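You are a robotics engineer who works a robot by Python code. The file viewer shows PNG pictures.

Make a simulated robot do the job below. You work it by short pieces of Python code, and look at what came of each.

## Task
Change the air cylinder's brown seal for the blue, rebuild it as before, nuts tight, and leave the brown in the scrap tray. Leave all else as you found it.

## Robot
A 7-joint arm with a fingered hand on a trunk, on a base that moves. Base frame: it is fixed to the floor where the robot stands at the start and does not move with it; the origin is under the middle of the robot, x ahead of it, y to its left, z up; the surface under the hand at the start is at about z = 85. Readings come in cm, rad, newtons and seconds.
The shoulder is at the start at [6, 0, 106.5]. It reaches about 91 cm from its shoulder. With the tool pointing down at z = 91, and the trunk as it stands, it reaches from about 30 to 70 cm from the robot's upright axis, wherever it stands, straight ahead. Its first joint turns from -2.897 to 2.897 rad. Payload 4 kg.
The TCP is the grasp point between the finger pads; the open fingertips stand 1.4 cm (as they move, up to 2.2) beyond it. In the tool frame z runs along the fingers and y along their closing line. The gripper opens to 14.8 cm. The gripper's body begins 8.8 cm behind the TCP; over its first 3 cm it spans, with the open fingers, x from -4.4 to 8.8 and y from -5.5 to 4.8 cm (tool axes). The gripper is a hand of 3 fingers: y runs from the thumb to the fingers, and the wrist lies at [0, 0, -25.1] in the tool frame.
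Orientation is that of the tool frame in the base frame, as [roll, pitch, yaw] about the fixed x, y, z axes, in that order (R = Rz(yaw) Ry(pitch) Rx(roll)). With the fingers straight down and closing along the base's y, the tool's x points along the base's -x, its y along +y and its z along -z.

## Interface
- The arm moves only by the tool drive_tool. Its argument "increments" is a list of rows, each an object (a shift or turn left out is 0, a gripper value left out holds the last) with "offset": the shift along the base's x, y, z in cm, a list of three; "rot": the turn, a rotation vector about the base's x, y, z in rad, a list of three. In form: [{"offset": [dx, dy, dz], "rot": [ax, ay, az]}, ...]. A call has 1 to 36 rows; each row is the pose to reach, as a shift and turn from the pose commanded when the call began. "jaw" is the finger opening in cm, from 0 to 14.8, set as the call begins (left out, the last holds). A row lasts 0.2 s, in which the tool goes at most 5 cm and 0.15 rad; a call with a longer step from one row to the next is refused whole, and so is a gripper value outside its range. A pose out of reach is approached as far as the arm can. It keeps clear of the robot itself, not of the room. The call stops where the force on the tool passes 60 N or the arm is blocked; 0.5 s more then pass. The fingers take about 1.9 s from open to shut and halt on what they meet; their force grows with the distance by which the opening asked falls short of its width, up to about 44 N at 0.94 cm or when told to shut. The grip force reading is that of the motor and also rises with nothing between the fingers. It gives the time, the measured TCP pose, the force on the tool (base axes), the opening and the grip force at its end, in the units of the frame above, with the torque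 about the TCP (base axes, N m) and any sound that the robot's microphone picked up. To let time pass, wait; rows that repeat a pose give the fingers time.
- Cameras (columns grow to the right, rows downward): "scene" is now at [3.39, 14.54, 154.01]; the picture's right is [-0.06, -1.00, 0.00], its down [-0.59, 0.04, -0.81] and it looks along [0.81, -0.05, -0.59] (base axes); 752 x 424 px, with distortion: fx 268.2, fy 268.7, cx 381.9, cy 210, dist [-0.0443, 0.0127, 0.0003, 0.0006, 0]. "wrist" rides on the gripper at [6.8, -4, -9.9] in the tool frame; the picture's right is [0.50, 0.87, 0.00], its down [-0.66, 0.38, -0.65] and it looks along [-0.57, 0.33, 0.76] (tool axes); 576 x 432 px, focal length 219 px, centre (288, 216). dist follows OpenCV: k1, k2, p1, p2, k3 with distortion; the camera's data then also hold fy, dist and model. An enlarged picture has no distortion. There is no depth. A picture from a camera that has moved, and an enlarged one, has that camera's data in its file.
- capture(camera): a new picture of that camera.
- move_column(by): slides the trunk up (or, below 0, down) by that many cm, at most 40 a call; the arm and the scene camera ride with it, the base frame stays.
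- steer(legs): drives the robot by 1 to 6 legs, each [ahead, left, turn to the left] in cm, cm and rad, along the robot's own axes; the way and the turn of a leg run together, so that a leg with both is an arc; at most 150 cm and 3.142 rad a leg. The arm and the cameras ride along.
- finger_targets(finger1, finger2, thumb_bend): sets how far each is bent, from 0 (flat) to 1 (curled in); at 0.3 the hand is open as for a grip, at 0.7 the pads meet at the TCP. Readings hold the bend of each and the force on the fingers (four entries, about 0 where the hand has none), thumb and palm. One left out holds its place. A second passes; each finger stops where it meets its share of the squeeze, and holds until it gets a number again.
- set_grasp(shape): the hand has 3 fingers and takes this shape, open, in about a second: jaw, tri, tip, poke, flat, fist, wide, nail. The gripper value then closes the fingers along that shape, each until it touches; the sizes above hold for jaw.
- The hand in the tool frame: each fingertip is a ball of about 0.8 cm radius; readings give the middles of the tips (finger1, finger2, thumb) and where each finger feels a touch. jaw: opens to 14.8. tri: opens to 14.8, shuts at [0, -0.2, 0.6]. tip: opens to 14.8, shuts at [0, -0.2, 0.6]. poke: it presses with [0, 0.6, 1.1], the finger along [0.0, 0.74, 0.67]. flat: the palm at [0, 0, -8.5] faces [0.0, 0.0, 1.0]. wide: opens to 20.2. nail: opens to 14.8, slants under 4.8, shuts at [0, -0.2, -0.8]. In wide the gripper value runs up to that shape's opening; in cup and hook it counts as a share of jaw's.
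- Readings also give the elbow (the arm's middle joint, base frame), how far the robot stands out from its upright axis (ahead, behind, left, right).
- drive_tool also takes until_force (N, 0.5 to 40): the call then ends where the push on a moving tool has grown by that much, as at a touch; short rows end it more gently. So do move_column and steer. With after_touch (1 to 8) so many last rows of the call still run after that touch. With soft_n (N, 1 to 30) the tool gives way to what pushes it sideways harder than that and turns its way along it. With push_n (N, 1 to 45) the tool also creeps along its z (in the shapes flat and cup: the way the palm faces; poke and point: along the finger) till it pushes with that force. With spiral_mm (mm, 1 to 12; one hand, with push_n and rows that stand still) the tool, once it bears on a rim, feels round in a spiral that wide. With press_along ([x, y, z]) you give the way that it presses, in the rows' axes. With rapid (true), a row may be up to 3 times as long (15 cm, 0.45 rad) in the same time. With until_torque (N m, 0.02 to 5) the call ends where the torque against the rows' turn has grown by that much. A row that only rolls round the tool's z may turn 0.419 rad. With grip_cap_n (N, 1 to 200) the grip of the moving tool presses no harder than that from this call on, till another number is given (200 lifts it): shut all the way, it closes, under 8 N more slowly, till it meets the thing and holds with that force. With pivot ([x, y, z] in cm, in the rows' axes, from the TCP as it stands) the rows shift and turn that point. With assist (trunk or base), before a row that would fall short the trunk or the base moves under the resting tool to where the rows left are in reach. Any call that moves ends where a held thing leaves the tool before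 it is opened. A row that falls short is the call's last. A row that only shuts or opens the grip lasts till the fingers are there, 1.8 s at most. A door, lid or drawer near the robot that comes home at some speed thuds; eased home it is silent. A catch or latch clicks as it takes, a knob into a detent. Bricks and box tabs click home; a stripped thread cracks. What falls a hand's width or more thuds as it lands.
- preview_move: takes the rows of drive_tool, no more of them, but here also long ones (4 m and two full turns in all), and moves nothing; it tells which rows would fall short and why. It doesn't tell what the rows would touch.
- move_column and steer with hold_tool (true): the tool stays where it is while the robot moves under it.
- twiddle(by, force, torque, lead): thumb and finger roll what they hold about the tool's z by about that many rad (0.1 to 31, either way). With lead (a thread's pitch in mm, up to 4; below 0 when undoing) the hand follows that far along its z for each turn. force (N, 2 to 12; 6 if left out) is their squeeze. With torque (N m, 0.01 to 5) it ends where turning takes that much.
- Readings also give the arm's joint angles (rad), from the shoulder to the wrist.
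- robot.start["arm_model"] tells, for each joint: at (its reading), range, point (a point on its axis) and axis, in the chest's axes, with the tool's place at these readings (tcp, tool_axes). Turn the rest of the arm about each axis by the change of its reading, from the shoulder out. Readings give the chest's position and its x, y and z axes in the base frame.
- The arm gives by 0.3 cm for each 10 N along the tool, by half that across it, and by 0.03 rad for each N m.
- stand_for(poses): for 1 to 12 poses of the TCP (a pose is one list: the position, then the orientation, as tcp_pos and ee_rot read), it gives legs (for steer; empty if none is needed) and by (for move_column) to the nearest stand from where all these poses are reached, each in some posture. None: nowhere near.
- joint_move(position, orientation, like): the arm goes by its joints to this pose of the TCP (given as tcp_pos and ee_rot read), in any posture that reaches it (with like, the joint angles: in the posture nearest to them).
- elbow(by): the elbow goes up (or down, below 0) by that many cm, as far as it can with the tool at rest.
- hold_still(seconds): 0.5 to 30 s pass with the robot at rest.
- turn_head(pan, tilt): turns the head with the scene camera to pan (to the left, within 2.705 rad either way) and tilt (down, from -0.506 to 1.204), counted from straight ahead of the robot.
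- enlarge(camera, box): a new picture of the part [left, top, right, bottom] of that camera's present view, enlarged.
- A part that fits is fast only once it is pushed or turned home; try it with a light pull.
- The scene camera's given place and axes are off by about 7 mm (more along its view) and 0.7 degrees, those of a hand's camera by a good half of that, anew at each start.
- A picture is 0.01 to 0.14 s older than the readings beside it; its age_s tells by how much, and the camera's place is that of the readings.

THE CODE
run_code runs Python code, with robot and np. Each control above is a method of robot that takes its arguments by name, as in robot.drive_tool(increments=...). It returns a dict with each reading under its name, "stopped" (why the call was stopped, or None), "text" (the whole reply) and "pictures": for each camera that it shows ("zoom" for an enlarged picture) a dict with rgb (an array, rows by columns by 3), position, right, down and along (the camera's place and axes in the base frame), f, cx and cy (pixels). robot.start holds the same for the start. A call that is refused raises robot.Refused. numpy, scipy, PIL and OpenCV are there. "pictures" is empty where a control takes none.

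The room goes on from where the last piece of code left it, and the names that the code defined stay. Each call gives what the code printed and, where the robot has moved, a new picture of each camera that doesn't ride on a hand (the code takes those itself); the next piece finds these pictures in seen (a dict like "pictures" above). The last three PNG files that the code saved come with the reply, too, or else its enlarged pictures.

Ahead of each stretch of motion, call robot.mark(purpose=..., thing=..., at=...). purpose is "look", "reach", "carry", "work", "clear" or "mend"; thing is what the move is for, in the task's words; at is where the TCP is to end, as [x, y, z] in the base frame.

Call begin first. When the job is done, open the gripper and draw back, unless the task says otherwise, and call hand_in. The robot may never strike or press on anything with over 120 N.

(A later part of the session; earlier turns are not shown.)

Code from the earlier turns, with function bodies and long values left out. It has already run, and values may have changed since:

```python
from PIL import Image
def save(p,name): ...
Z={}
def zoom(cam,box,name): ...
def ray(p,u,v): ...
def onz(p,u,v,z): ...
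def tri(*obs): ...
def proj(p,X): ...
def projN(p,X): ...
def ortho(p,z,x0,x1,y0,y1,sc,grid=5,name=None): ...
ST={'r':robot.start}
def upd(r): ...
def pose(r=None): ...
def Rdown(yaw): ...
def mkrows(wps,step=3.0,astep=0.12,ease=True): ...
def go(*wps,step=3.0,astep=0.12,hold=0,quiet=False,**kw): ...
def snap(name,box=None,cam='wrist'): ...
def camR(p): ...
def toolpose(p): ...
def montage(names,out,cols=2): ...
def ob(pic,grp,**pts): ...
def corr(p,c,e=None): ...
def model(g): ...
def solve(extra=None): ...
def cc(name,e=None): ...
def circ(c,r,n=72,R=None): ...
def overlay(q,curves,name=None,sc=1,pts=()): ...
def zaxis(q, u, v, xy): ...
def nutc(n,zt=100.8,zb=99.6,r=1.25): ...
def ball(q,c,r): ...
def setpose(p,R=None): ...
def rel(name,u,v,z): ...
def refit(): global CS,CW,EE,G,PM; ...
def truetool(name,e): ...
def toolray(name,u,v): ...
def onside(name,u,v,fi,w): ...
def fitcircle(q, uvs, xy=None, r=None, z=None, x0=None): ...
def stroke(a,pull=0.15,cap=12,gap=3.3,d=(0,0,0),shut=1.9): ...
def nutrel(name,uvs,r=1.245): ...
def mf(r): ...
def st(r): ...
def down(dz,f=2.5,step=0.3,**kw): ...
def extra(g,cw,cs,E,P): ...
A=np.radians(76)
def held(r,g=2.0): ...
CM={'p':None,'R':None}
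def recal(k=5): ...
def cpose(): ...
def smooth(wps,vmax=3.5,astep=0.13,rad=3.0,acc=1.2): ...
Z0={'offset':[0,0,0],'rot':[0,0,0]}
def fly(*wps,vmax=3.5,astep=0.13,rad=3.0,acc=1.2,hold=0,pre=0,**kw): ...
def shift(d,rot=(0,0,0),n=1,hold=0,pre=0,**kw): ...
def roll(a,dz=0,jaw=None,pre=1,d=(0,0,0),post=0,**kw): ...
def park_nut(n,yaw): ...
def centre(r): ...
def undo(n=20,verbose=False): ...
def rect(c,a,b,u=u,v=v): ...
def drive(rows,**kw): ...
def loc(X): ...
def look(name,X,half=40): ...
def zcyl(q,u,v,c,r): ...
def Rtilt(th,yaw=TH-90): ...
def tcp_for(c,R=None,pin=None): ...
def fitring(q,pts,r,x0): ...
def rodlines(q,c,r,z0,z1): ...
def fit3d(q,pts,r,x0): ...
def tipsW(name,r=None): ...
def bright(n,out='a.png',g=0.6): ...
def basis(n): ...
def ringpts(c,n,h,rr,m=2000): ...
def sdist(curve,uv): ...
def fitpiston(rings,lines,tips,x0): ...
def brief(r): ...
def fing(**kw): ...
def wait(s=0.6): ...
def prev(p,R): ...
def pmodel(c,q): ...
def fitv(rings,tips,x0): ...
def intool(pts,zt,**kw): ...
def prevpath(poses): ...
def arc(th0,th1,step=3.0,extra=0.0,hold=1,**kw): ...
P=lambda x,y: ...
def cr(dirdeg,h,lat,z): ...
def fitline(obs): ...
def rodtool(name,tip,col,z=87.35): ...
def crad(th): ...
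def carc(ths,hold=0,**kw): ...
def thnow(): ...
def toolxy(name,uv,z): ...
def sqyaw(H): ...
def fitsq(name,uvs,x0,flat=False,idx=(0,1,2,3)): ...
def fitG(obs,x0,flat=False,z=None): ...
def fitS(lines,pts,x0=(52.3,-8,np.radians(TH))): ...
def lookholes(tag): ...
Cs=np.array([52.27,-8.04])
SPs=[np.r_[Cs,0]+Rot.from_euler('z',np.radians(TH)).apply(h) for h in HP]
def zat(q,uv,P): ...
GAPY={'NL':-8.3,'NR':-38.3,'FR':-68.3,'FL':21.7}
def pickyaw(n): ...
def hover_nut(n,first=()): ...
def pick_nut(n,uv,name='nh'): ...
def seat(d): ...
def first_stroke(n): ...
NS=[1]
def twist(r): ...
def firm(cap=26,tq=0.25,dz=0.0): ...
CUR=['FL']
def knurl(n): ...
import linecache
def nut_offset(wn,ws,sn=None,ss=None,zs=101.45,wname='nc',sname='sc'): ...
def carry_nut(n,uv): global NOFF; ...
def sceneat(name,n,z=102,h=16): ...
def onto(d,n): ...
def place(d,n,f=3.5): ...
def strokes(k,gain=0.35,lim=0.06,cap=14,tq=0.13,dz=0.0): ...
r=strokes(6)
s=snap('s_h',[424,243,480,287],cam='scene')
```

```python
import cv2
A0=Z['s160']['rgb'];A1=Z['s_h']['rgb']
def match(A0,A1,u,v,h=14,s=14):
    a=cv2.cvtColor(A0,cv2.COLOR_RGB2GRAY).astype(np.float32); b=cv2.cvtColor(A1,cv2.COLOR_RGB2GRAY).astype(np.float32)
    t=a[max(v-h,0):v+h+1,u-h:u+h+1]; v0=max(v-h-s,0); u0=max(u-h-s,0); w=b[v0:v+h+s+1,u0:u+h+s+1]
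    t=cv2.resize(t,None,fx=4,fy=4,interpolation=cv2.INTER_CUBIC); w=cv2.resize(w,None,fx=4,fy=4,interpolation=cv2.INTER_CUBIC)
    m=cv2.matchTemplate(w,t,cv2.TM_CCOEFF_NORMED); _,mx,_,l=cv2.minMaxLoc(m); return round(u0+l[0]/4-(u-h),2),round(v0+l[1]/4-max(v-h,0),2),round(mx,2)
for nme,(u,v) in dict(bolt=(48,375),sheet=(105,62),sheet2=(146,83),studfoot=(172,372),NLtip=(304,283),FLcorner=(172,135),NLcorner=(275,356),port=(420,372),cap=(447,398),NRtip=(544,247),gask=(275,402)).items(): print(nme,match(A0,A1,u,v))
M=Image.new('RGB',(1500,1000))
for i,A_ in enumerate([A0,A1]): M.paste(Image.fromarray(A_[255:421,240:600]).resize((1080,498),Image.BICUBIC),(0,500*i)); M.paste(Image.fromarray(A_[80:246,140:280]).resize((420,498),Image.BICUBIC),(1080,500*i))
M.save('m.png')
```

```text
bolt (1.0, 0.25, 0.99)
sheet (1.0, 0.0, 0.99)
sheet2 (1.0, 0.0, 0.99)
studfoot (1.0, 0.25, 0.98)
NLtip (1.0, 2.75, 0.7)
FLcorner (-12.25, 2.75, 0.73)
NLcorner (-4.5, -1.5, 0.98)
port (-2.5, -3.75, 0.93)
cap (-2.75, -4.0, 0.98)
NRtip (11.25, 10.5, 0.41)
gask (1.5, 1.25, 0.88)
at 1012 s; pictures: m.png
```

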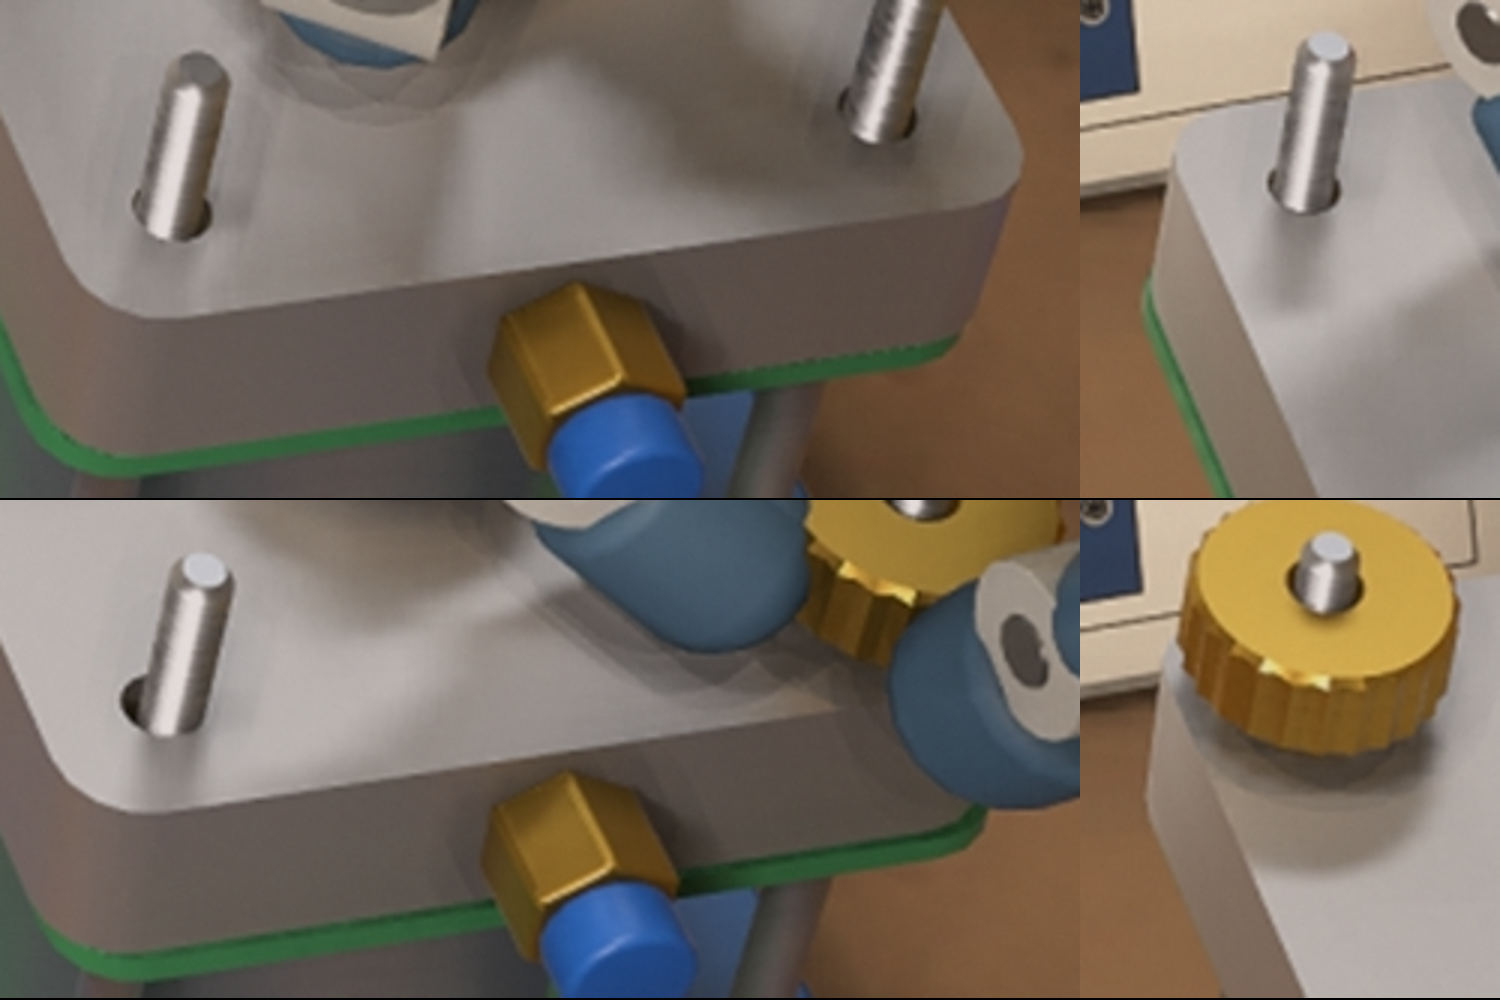

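```python
robot.mark(purpose='mend',thing='nut',at=[49.15,-11.8,101.2])
r=roll(A/2,pre=0); print(r['torque'],twist(r)); NSN={'NR':9.5}
r=drive([Z0],jaw=3.4); brief(r)
CT={'FL':np.array([55.33,-4.1]),'NR':np.array([49.15,-11.82])}
def goto_nut(n,yaw,z=101.15,purpose='reach',zhi=105.6,jaw=3.4):
    p0,R0=cpose(); c=CT[n]; robot.mark(purpose=purpose,thing='nut',at=[float(c[0]),float(c[1]),z])
    ym=GAPY[n]+0.4*(yaw-GAPY[n])
    r=fly(([p0[0],p0[1],zhi],R0),([c[0],c[1],zhi],Rdown(ym)),([c[0],c[1],z],Rdown(yaw)),vmax=2.2,acc=0.8,rad=1.8,jaw=jaw); print(r['finger forces'],r.get('touch')); return r
r=goto_nut('FL',GAPY['FL']-34,purpose='mend')
snap('nd',[250,150,334,228]); snap('s_h2',[424,243,480,287],cam='scene')
```

```text
[0.06, 0.04, -0.01] [30.7 50.9  0.5]
t 1015.0 pos [49.17, -11.84, 101.21] cmd [ 49.1  -11.87 101.18] rot [3.141, 0.002, 2.473] F [0.3, -0.4, -0.2] [-0.82 -0.53  0.04] gap 3.34 [0.0, 0.0, 0.1, 0.0, 0.0, 0.0] stop 
t 1018.4 pos [55.48, -4.2, 101.2] cmd [ 55.33  -4.1  101.15] rot [-3.14, -0.003, 2.924] F [0.3, -0.2, 0.2] None gap 3.37 [0.1, 0.0, 0.1, 0.0, 0.0, 0.1] stop 
[0.1, 0.0, 0.1, 0.0, 0.0, 0.1] None
at 1018 s; pictures: scene, nd.png, s_h2.png
```

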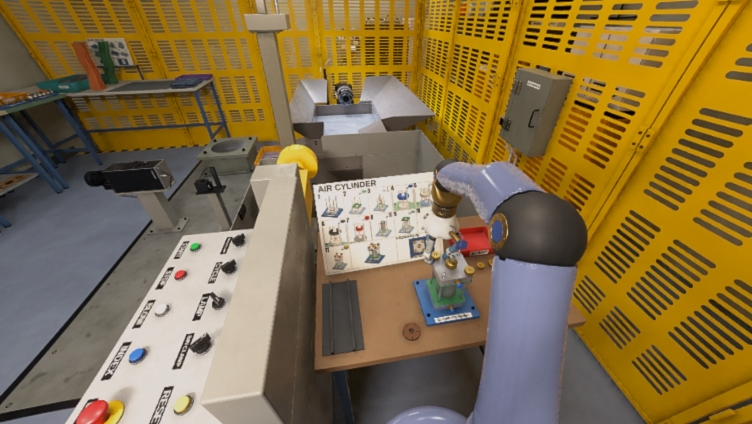

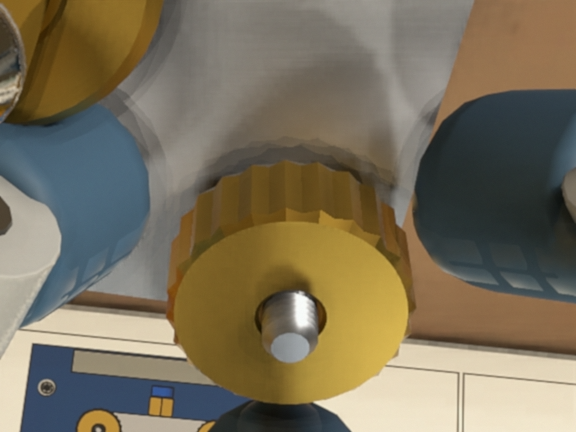

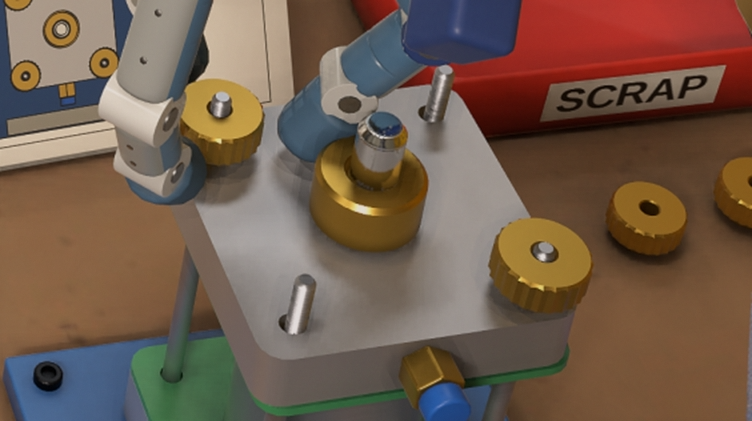

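```python
q=cc('s_cyl'); print(Z['s_cyl']['position'],Z['s_cyl']['f'])
def crop(name,X,half_cm=2.2,size=480):
    q=cc(name); uv=proj(q,X); dist=(X-np.array(Z[name]['position']))@np.array(Z[name]['along']); h=half_cm*Z[name]['f']/dist
    return Image.fromarray(Z[name]['rgb']).transform((size,size),Image.EXTENT,(uv[0]-h+.5,uv[1]-h+.5,uv[0]+h+.5,uv[1]+h+.5),Image.BICUBIC)
M=Image.new('RGB',(1600,800))
for j,nm in enumerate(['s_cyl','s_h2']):
    for i in range(4): M.paste(crop(nm,np.r_[SPs[i][:2],100.6],size=400),(400*i,400*j))
M.save('m.png')
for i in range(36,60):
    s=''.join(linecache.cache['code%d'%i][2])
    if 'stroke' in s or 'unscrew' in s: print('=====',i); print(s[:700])
```

```text
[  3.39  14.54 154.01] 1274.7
at 1018 s; pictures: m.png
```

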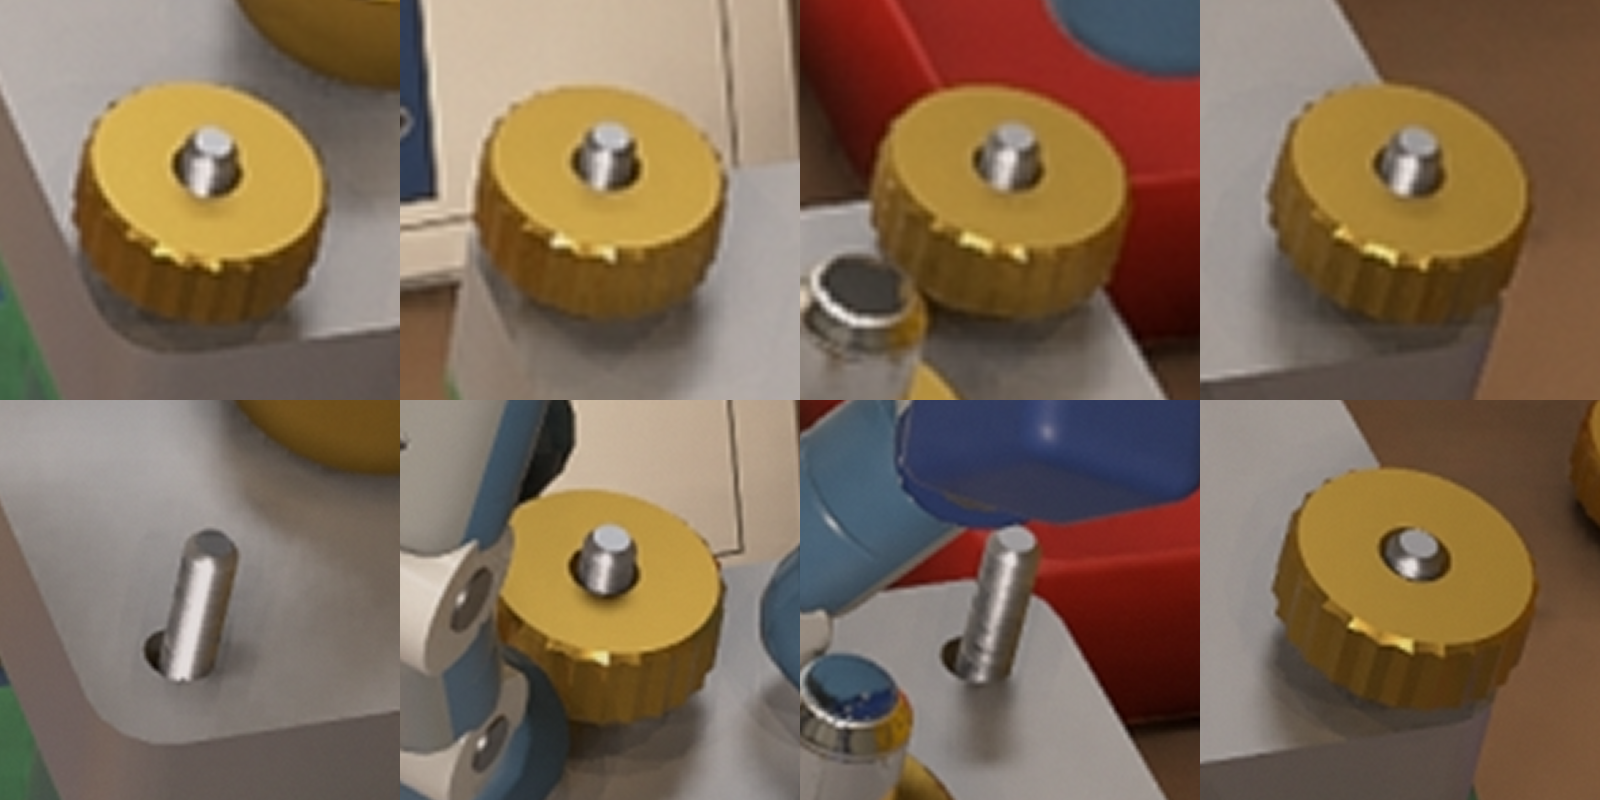

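```python
L=[]
for k in Z:
    p=Z[k]
    if p['cam']!='scene' or p['f']<1000: continue
    try:
        uv=proj(cc(k),np.r_[Cs[:2],99.5])
    except Exception as e: continue
    if 50<uv[0]<700 and 30<uv[1]<400: L.append((k,round(p['f']),np.round(p['position'],1).tolist()))
print(L)
```

```text
[('s_cyl', 1275, [3.4, 14.5, 154.0]), ('s2_hand', 1178, [3.4, 14.5, 154.0]), ('s4_hand', 1492, [3.4, 14.5, 154.0]), ('s10', 2228, [3.4, 14.5, 154.0]), ('s22', 1487, [3.4, 14.5, 154.0]), ('s25', 1487, [3.4, 14.5, 154.0]), ('s26', 1176, [3.4, 14.5, 154.0]), ('s32', 1487, [3.4, 14.5, 154.0]), ('s32b', 3179, [3.4, 14.5, 154.0]), ('s33', 1487, [3.4, 14.5, 154.0]), ('s34', 1487, [3.4, 14.6, 154.0]), ('s35', 1487, [3.4, 14.6, 154.0]), ('s37', 1176, [3.4, 14.5, 154.0]), ('s41', 1487, [3.4, 14.5, 154.0]), ('s43', 1487, [3.4, 14.5, 154.0]), ('s44', 2021, [3.4, 14.5, 154.0]), ('s46', 2021, [3.4, 14.5, 154.0]), ('s47', 1871, [3.4, 14.5, 154.0]), ('s48', 1871, [3.4, 14.5, 154.0]), ('s51', 2021, [3.4, 14.5, 154.0]), ('s133', 1391, [3.4, 14.5, 147.6]), ('s136b', 1487, [3.4, 14.5, 147.6]), ('s141', 1176, [3.4, 14.5, 155.6]), ('s142', 2366, [3.4, 14.5, 155.6]), ('s143', 2366, [3.4, 14.5, 155.6]), ('s148', 1487, [3.4, 14.5, 155.6]), ('s148b', 3487, [3.4, 14.5, 155.6]), ('sw149', 3478, [3.4, 14.5, 155.6]), ('s150', 1487, [3.4, 14.5, 155.6]), ('s151', 1487, [3.4, 14.5, 155.6]), ('s152', 1487, [3.4, 14.5, 155.6]), ('s153', 2781, [3.4, 14.5, 155.6]), ('s154', 2781, [3.4, 14.5, 155.6]), ('s158', 1488, [3.4, 14.5, 155.6]), ('s158b', 2537, [3.4, 14.5, 155.6]), ('s159', 2533, [3.4, 14.5, 155.6]), ('s160', 2533, [3.4, 14.6, 155.6]), ('sc', 3478, [3.4, 14.5, 155.6]), ('sd', 4037, [3.4, 14.6, 155.6]), ('kn', 4037, [3.3, 14.5, 155.6]), ('s_h', 2533, [3.4, 14.6, 155.6]), ('s_h2', 2533, [3.4, 14.5, 155.6])]
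at 1018 s; pictures: none, as the robot has not moved
```

```python
names=['s32b','s34','s160','s_h2']
M=Image.new('RGB',(1600,1600))
for j,nm in enumerate(names):
    for i in range(4): M.paste(crop(nm,np.r_[SPs[i][:2],100.0],half_cm=2.2,size=400),(400*i,400*j))
M.save('m.png')
```

```text
at 1018 s; pictures: m.png
```

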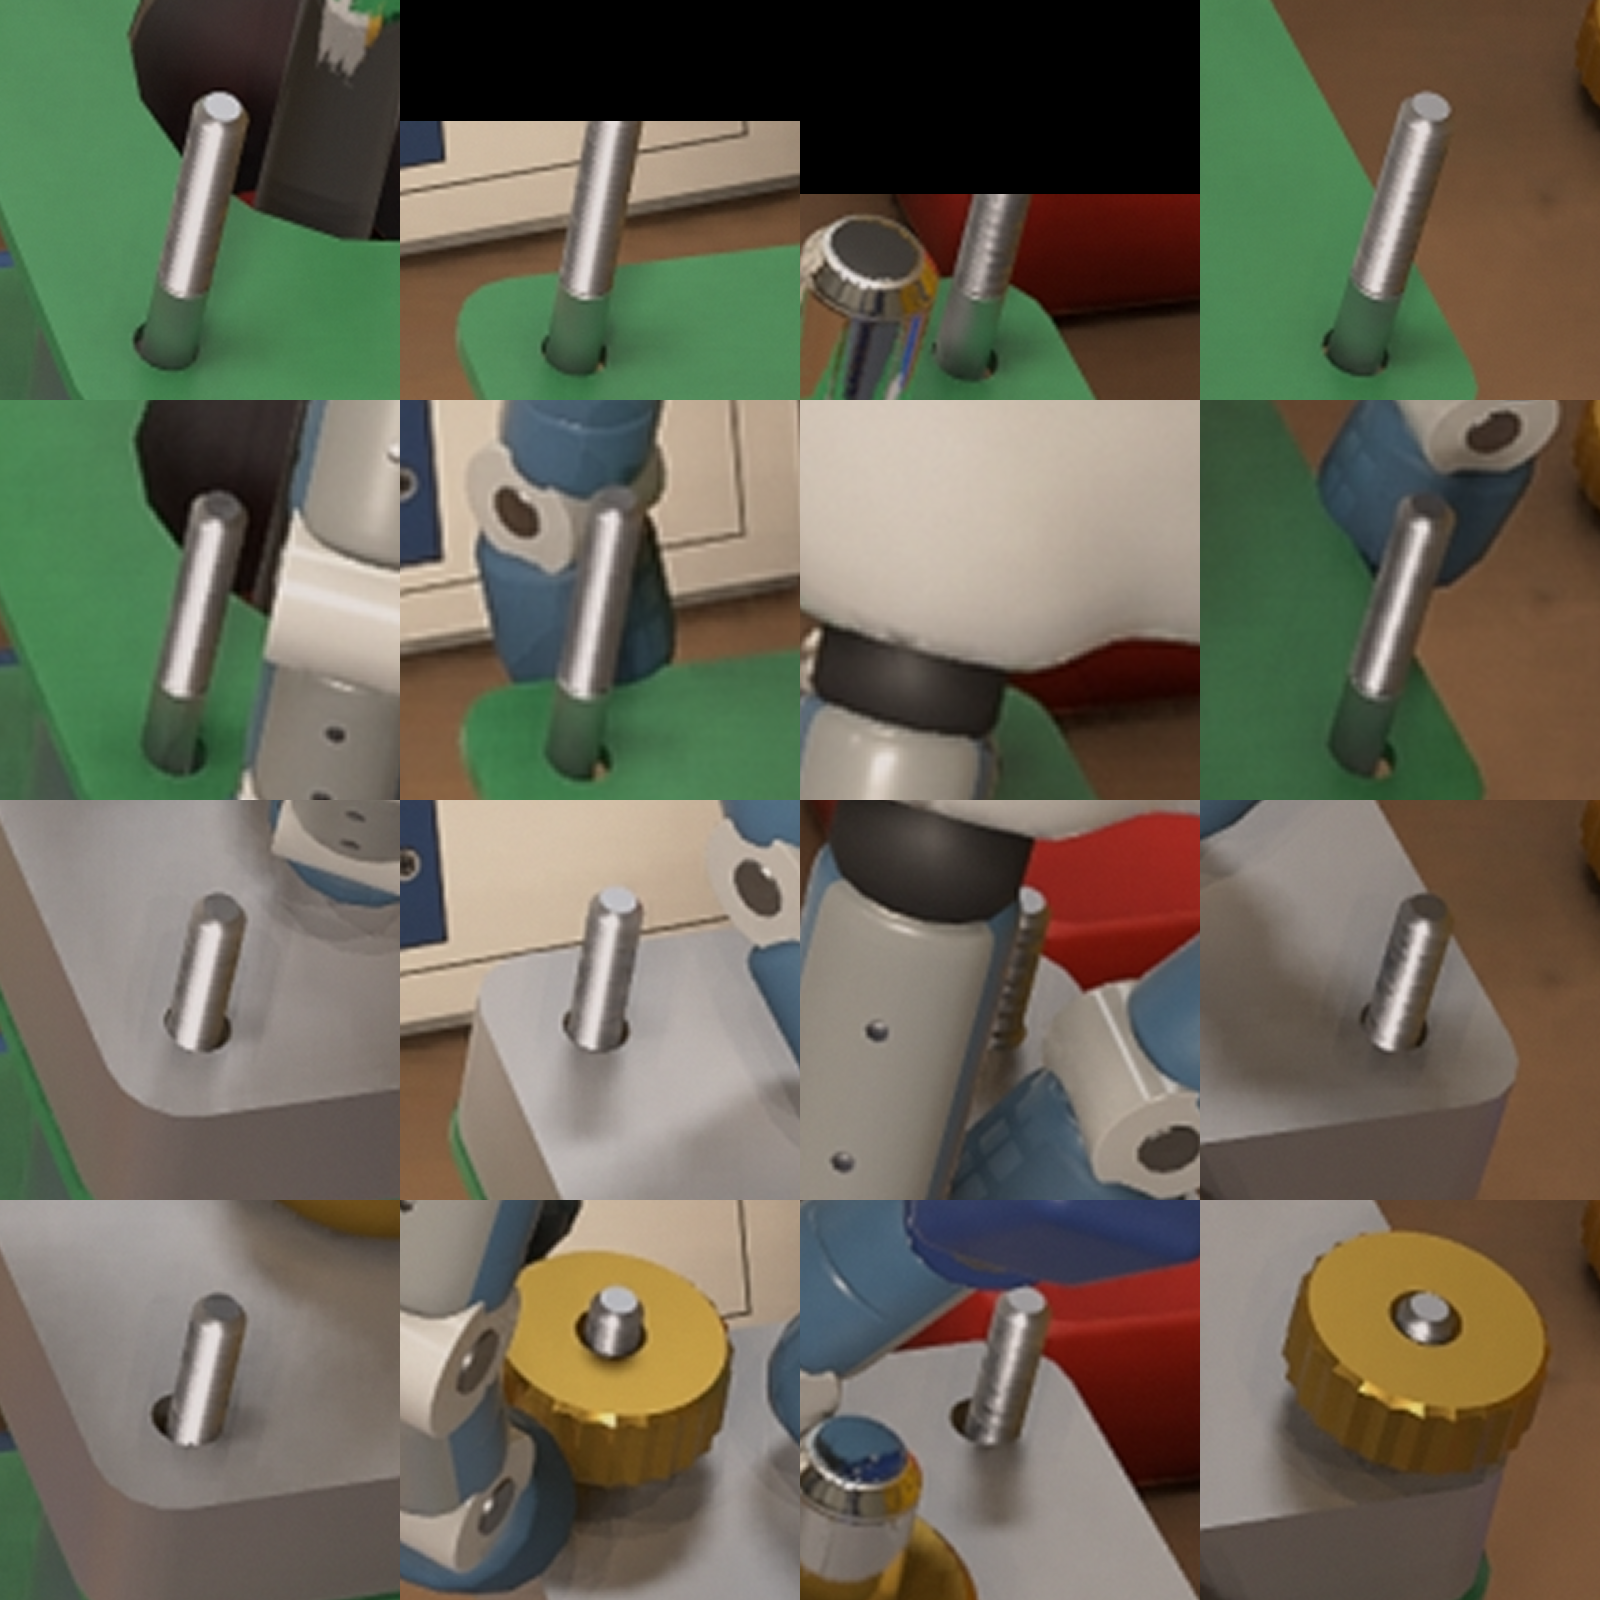

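```python
names=['s_cyl','s22','s25','s160']
M=Image.new('RGB',(1600,1600))
for j,nm in enumerate(names):
    for i in range(4): M.paste(crop(nm,np.r_[SPs[i][:2],100.0],half_cm=2.2,size=400),(400*i,400*j))
M.save('m.png')
```

```text
at 1018 s; pictures: m.png
```

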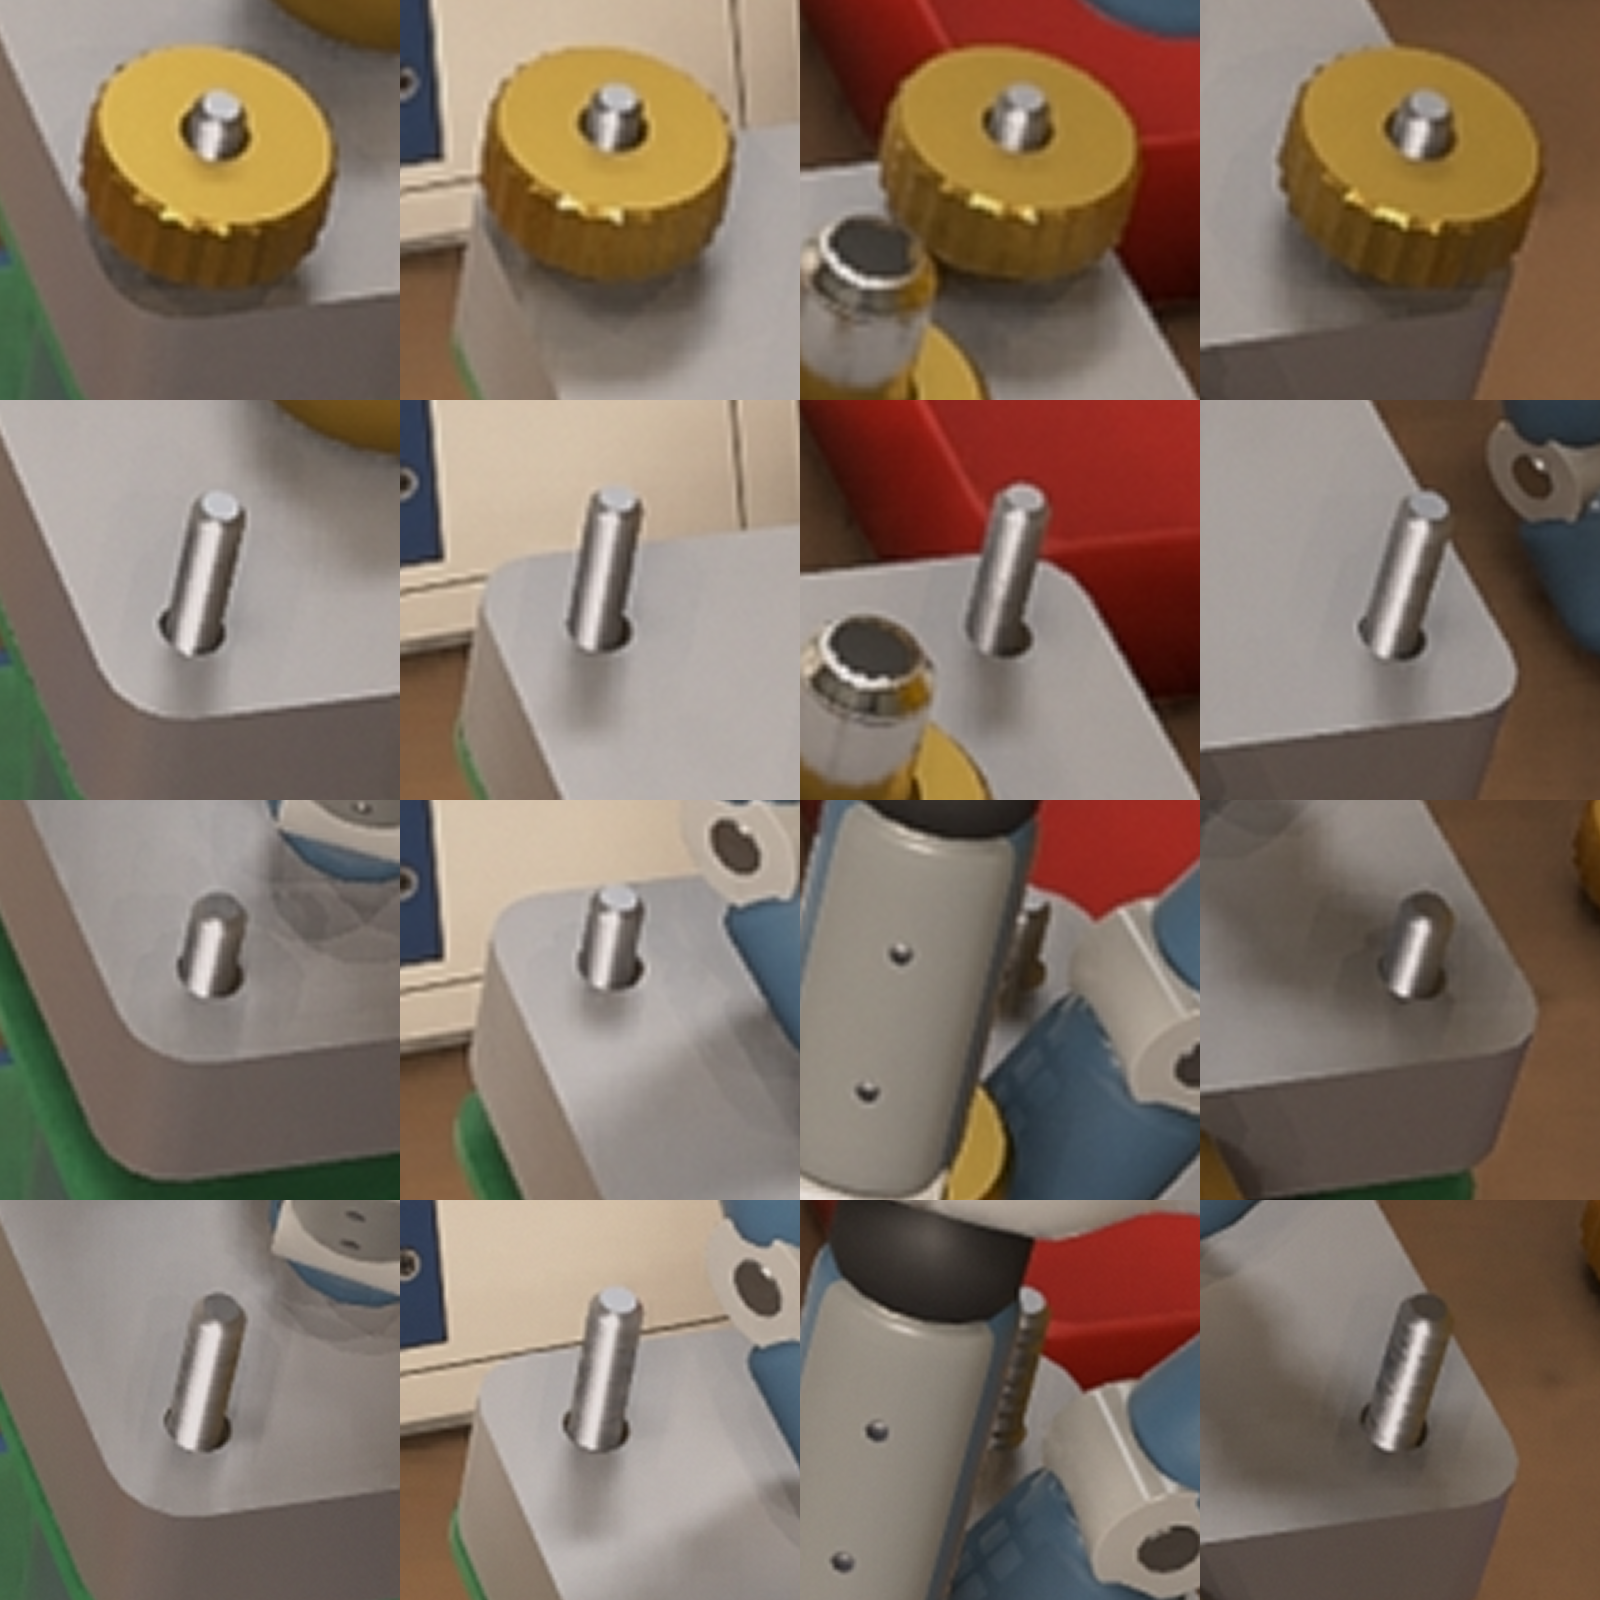

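```python
robot.mark(purpose='mend',thing='nut',at=[55.33,-4.1,101.15])
CUR[0]='FL'
r=roll(np.radians(72),jaw=0,grip_cap_n=24,pre=2,d=(-0.05,0.03,0)); print(r['tcp_pos'],r['torque'],twist(r),r['finger forces'],centre(r))
a=snap('nd',[250,150,334,228]); s=snap('s_h3',[424,243,480,287],cam='scene')
for nme,(u,v) in dict(bolt=(48,375),sheet=(105,62),NLcorner=(275,356),port=(420,372),cap=(447,398),gask=(275,402),gaskR=(555,365)).items(): print(nme,match(Z['s_h2']['rgb'],s['rgb'],u,v))
```

```text
!! off the command by [ 0.55  0.83 -0.12] [ 0.001 -0.009  0.01 ]
[55.83, -3.24, 101.03] [0.01, -0.1, 0.07] [45.  65.4  0.7] [24.4, 16.2, 0.0, 0.0, 20.5, 0.0] [-0.469 -0.889  0.   ]
bolt (7.25, 1.25, 0.99)
sheet (10.75, -8.5, 0.4)
NLcorner (9.0, 2.75, 0.99)
port (9.75, 3.25, 0.98)
cap (9.25, 3.75, 0.96)
gask (9.25, 2.75, 0.94)
gaskR (9.75, 3.25, 0.98)
at 1021 s; pictures: scene, nd.png, s_h3.png
```

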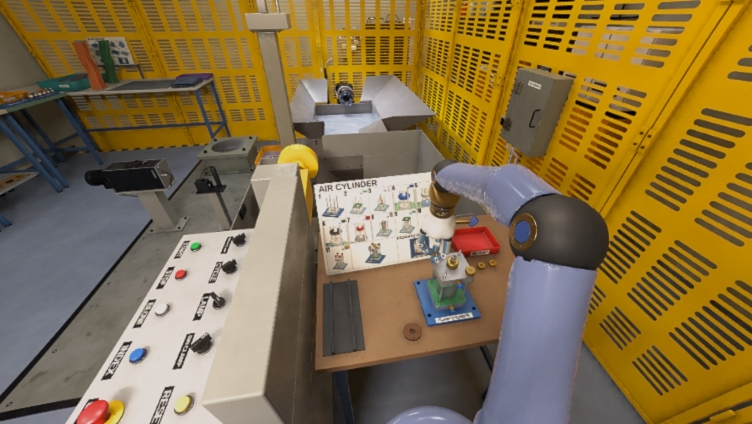

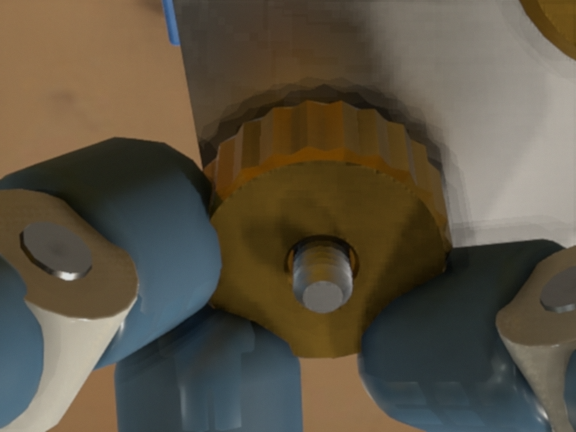

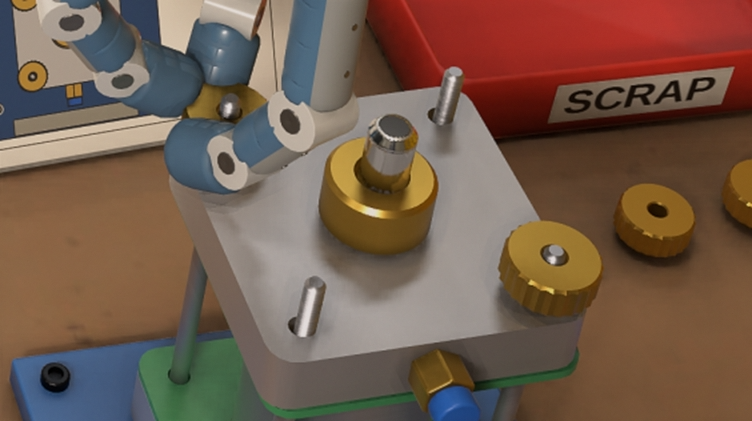

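```python
print(ST['r']['text'])
CM['p']=np.array([55.28,-4.07,101.15]); CM['R']=Rdown(GAPY['FL']+38)
r=drive([Z0]*2,jaw=3.4); print(r['text'])
a=snap('nd',[250,150,334,228]); s=snap('s_h3',[424,243,480,287],cam='scene')
for nme,(u,v) in dict(bolt=(48,375),sheet=(105,62),NLcorner=(275,356),port=(420,372),cap=(447,398),gask=(275,402),gaskR=(555,365)).items(): print(nme,match(Z['s_h2']['rgb'],s['rgb'],u,v))
```

```text
time: 1020.5
tcp_pos: [55.83, -3.24, 101.03]
ee_rot: [-3.134, 0.005, -2.09]
ft_force: [11.3, 12.3, -0.3]
torque: [0.01, -0.1, 0.07]
finger_gap: 1.95
finger_force: 24.1
shape: tip
bend: [0.7, 0.73, 0.65]
finger forces: [24.4, 16.2, 0.0, 0.0, 20.5, 0.0]
fingertips: [[0.42, 1.57, 0.13], [-0.76, -0.54, -0.02], [0.02, -1.62, 0.45]]
touch: [[0.42, 1.18, 0.14], [-0.31, -0.33, 0.45], [0.18, -1.1, 0.38]]
joint angles: [0.433, 0.517, 0.511, 1.527, -0.267, 1.155, -2.494]
elbow: [24.46, -6.7, 135.78]
joints allow a turn about the tool's z of: [6.283, -1.047]
trunk travel left (down, up): [-51.5, 7.5]
robot x, y, heading: [-0.07, 0.27, -0.001]
stands out: [61.6, 28.5, 33.1, 26.1]
chest position: [0.18, 0.3, 108.01]
chest axes: [[1.0, 0.0015, -0.0016], [-0.0015, 1.0, -0.002], [0.0016, 0.002, 1.0]]
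head pan, tilt: [-0.059, 0.632]
  !! off the command by [0.47 1.08 1.02] [-0.003 -0.011  0.019]
time: 1022.4
tcp_pos: [55.75, -2.99, 102.17]
ee_rot: [-3.131, 0.003, -2.081]
ft_force: [5.1, 6.2, 22.2]
mean force: [6.73, 2.81, 11.13]
torque: [-0.12, 0.26, -0.05]
finger_gap: 3.45
finger_force: 0.1
shape: tip
bend: [0.65, 0.61, 0.61]
finger forces: [22.3, 0.1, 0.0, 0.0, 0.0, 0.0]
fingertips: [[1.78, 0.88, 0.2], [-2.13, 1.32, 0.58], [-0.1, -2.5, 0.63]]
touch: [[1.43, 0.96, 1.06], -, -]
joint angles: [0.428, 0.515, 0.517, 1.506, -0.267, 1.182, -2.498]
elbow: [24.52, -6.04, 135.73]
joints allow a turn about the tool's z of: [6.283, -1.047]
trunk travel left (down, up): [-51.6, 7.4]
robot x, y, heading: [-0.07, 0.28, -0.001]
stands out: [62.0, 28.5, 32.9, 26.1]
chest position: [0.04, 0.06, 108.11]
chest axes: [[1.0, 0.0016, 0.0007], [-0.0016, 1.0, -0.0008], [-0.0007, 0.0008, 1.0]]
head pan, tilt: [-0.059, 0.632]
bolt (5.25, 0.0, 0.99)
sheet (5.5, 0.5, 0.37)
NLcorner (5.5, 0.25, 0.98)
port (6.0, 0.5, 0.99)
cap (5.5, 0.75, 0.98)
gask (5.75, 0.0, 0.98)
gaskR (5.5, 0.75, 0.98)
at 1022 s; pictures: scene, nd.png, s_h3.png
```

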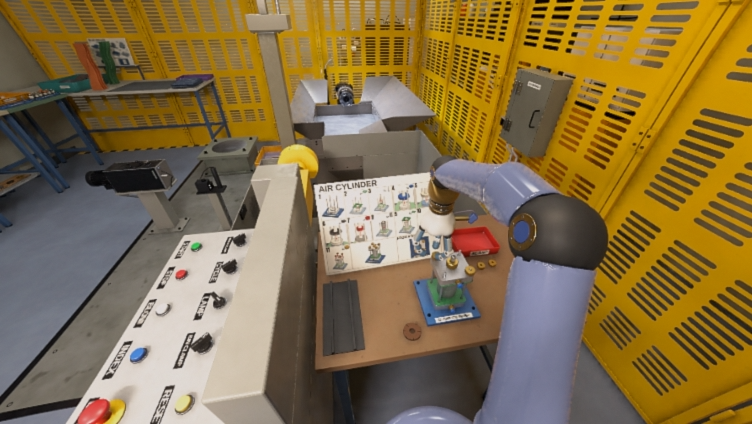

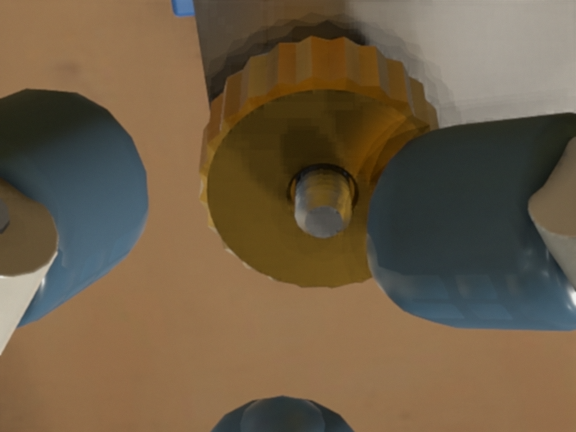

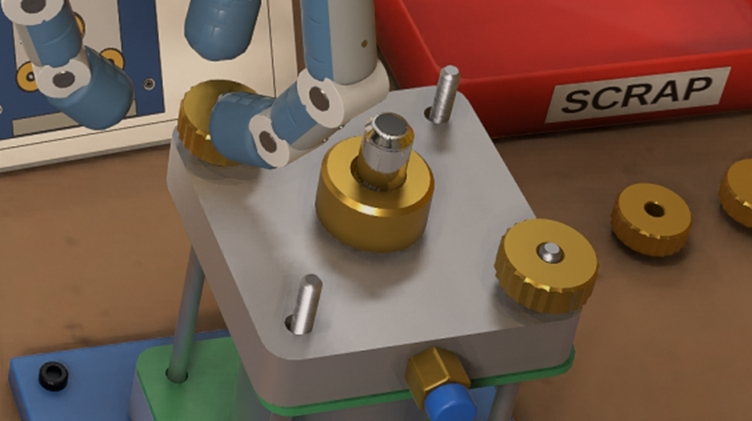

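```python
r=drive([{'offset':[0,0,0.6]},{'offset':[-0.1,-0.2,1.1]},{'offset':[-0.2,-0.4,1.2]},{'offset':[-0.2,-0.4,1.2]}]); print(r['text'])
CM['p'],CM['R']=pose()
a=snap('nd',[250,150,334,228]); print(toolpose(a)[0])
```

```text
!! off the command by [-0.43 -1.15 -0.95] [ 0.002  0.008 -0.017]
time: 1023.7
tcp_pos: [55.12, -4.54, 102.42]
ee_rot: [-3.139, 0.001, -2.098]
ft_force: [0.4, 0.0, -0.3]
torque: [-0.01, 0.0, 0.03]
finger_gap: 3.29
finger_force: 0.1
shape: tip
bend: [0.64, 0.61, 0.61]
finger forces: [0.0, 0.0, 0.0, 0.0, 0.1, 0.1]
fingertips: [[1.84, 1.0, 0.49], [-2.13, 1.32, 0.58], [-0.1, -2.5, 0.63]]
joint angles: [0.456, 0.497, 0.511, 1.518, -0.257, 1.19, -2.515]
elbow: [23.77, -6.54, 136.11]
joints allow a turn about the tool's z of: [6.283, -1.047]
trunk travel left (down, up): [-51.6, 7.4]
robot x, y, heading: [-0.07, 0.27, -0.001]
stands out: [61.4, 28.5, 32.8, 26.1]
chest position: [0.13, 0.08, 108.07]
chest axes: [[1.0, 0.0012, 0.0], [-0.0012, 1.0, -0.0001], [0.0, 0.0001, 1.0]]
head pan, tilt: [-0.059, 0.632]
[ 55.192  -4.448 102.309]
at 1024 s; pictures: scene, nd.png
```

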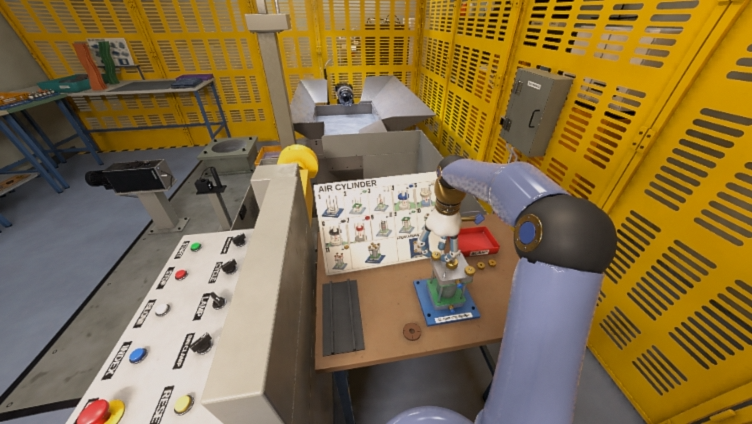

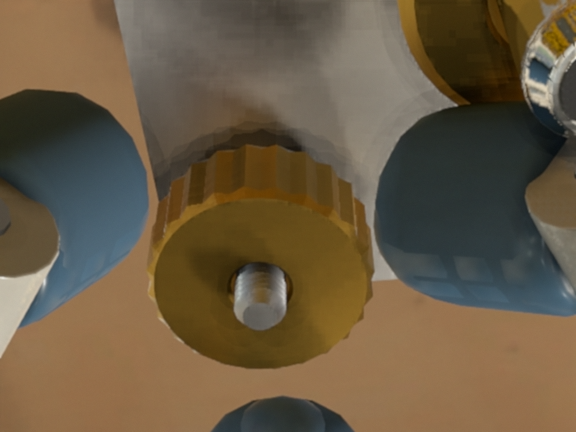

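```python
s=snap('s_h4',[424,243,480,287],cam='scene')
names=['s22','s160','sc','s_h4']
M=Image.new('RGB',(1600,1600))
for j,nm in enumerate(names):
    for i,X in enumerate([np.r_[SPs[0][:2],99.3],np.r_[48.0,-8.5,98.6],np.r_[SPs[3][:2],99.0],np.r_[SPs[2][:2],100]]): M.paste(crop(nm,X,half_cm=2.6,size=400),(400*i,400*j))
M.save('m.png')
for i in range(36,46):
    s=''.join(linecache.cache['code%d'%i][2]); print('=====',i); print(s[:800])
```

```text
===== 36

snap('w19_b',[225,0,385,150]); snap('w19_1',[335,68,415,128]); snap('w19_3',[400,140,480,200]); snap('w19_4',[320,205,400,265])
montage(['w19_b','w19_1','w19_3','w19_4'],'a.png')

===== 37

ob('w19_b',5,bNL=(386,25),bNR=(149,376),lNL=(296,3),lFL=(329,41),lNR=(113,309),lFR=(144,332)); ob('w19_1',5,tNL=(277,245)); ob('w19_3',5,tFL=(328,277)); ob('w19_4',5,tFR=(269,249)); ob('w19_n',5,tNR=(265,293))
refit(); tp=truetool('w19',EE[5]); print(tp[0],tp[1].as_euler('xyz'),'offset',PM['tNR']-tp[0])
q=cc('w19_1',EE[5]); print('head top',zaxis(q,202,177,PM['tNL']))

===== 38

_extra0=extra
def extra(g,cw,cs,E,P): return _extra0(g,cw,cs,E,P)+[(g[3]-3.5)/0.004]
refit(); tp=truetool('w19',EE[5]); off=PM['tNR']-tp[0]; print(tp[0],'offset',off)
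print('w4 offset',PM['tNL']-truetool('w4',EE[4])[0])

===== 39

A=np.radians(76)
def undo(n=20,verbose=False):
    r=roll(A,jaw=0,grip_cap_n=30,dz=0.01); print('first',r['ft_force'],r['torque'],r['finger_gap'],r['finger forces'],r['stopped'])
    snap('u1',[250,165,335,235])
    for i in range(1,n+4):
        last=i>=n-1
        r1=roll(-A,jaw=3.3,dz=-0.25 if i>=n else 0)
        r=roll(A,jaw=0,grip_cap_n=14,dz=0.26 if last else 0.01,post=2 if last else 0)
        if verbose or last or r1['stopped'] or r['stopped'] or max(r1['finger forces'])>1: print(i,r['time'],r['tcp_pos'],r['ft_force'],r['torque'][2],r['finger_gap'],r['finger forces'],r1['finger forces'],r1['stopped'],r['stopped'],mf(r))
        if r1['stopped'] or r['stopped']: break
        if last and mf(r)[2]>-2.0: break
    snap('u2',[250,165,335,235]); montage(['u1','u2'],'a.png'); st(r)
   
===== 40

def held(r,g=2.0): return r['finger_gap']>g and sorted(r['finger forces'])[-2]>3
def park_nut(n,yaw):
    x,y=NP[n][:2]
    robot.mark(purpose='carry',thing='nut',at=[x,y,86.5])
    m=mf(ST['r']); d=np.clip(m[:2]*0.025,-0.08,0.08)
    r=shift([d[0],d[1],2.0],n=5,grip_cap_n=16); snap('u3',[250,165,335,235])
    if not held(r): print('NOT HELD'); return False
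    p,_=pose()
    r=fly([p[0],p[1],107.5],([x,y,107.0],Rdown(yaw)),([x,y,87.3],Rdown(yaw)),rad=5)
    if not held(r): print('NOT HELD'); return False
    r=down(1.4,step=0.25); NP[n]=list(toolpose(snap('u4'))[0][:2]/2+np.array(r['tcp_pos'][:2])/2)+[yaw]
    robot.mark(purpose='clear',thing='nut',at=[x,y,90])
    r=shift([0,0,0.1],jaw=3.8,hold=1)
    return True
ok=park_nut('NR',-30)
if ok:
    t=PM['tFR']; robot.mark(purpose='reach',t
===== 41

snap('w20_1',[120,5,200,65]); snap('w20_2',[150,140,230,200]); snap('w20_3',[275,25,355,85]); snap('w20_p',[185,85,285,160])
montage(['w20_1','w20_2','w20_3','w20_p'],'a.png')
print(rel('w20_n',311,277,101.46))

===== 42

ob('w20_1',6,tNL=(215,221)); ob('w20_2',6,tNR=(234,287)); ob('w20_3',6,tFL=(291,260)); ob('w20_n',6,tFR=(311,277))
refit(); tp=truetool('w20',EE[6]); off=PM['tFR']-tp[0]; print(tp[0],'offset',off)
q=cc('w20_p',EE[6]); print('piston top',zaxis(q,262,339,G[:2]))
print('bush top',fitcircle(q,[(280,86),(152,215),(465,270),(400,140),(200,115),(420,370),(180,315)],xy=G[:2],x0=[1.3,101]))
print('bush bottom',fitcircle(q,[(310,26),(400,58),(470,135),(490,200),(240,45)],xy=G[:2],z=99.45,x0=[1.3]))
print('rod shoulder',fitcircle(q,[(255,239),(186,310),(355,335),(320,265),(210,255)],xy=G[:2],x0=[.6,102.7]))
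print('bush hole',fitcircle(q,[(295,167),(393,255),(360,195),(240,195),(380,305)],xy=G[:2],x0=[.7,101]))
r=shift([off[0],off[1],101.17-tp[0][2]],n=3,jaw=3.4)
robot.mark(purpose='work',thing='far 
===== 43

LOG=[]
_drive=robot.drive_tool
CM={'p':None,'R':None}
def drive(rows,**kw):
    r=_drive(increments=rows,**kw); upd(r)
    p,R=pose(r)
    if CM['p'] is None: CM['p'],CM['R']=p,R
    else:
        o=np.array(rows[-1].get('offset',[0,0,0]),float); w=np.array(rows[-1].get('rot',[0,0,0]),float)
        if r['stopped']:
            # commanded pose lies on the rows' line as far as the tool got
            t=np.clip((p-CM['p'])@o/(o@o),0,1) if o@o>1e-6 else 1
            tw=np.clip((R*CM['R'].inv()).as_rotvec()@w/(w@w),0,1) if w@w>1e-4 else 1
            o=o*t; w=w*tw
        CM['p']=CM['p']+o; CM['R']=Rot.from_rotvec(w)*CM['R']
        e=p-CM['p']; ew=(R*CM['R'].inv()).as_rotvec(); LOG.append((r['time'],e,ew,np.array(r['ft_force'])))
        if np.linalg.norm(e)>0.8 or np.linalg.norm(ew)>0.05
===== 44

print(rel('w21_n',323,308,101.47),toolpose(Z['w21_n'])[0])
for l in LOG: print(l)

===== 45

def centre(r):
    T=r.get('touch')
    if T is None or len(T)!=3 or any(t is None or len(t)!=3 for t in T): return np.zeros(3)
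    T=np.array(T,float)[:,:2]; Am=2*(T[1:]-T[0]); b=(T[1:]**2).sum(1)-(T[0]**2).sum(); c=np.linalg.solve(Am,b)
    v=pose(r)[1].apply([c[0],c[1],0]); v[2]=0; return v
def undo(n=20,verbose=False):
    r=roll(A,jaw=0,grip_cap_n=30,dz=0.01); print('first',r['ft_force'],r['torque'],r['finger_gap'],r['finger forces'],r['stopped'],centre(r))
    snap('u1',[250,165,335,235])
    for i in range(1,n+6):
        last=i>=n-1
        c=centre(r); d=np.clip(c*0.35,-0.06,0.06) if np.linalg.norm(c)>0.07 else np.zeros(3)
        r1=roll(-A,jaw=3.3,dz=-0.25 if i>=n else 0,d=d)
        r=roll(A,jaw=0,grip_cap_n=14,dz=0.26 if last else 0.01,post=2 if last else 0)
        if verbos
at 1024 s; pictures: s_h4.png, m.png
```

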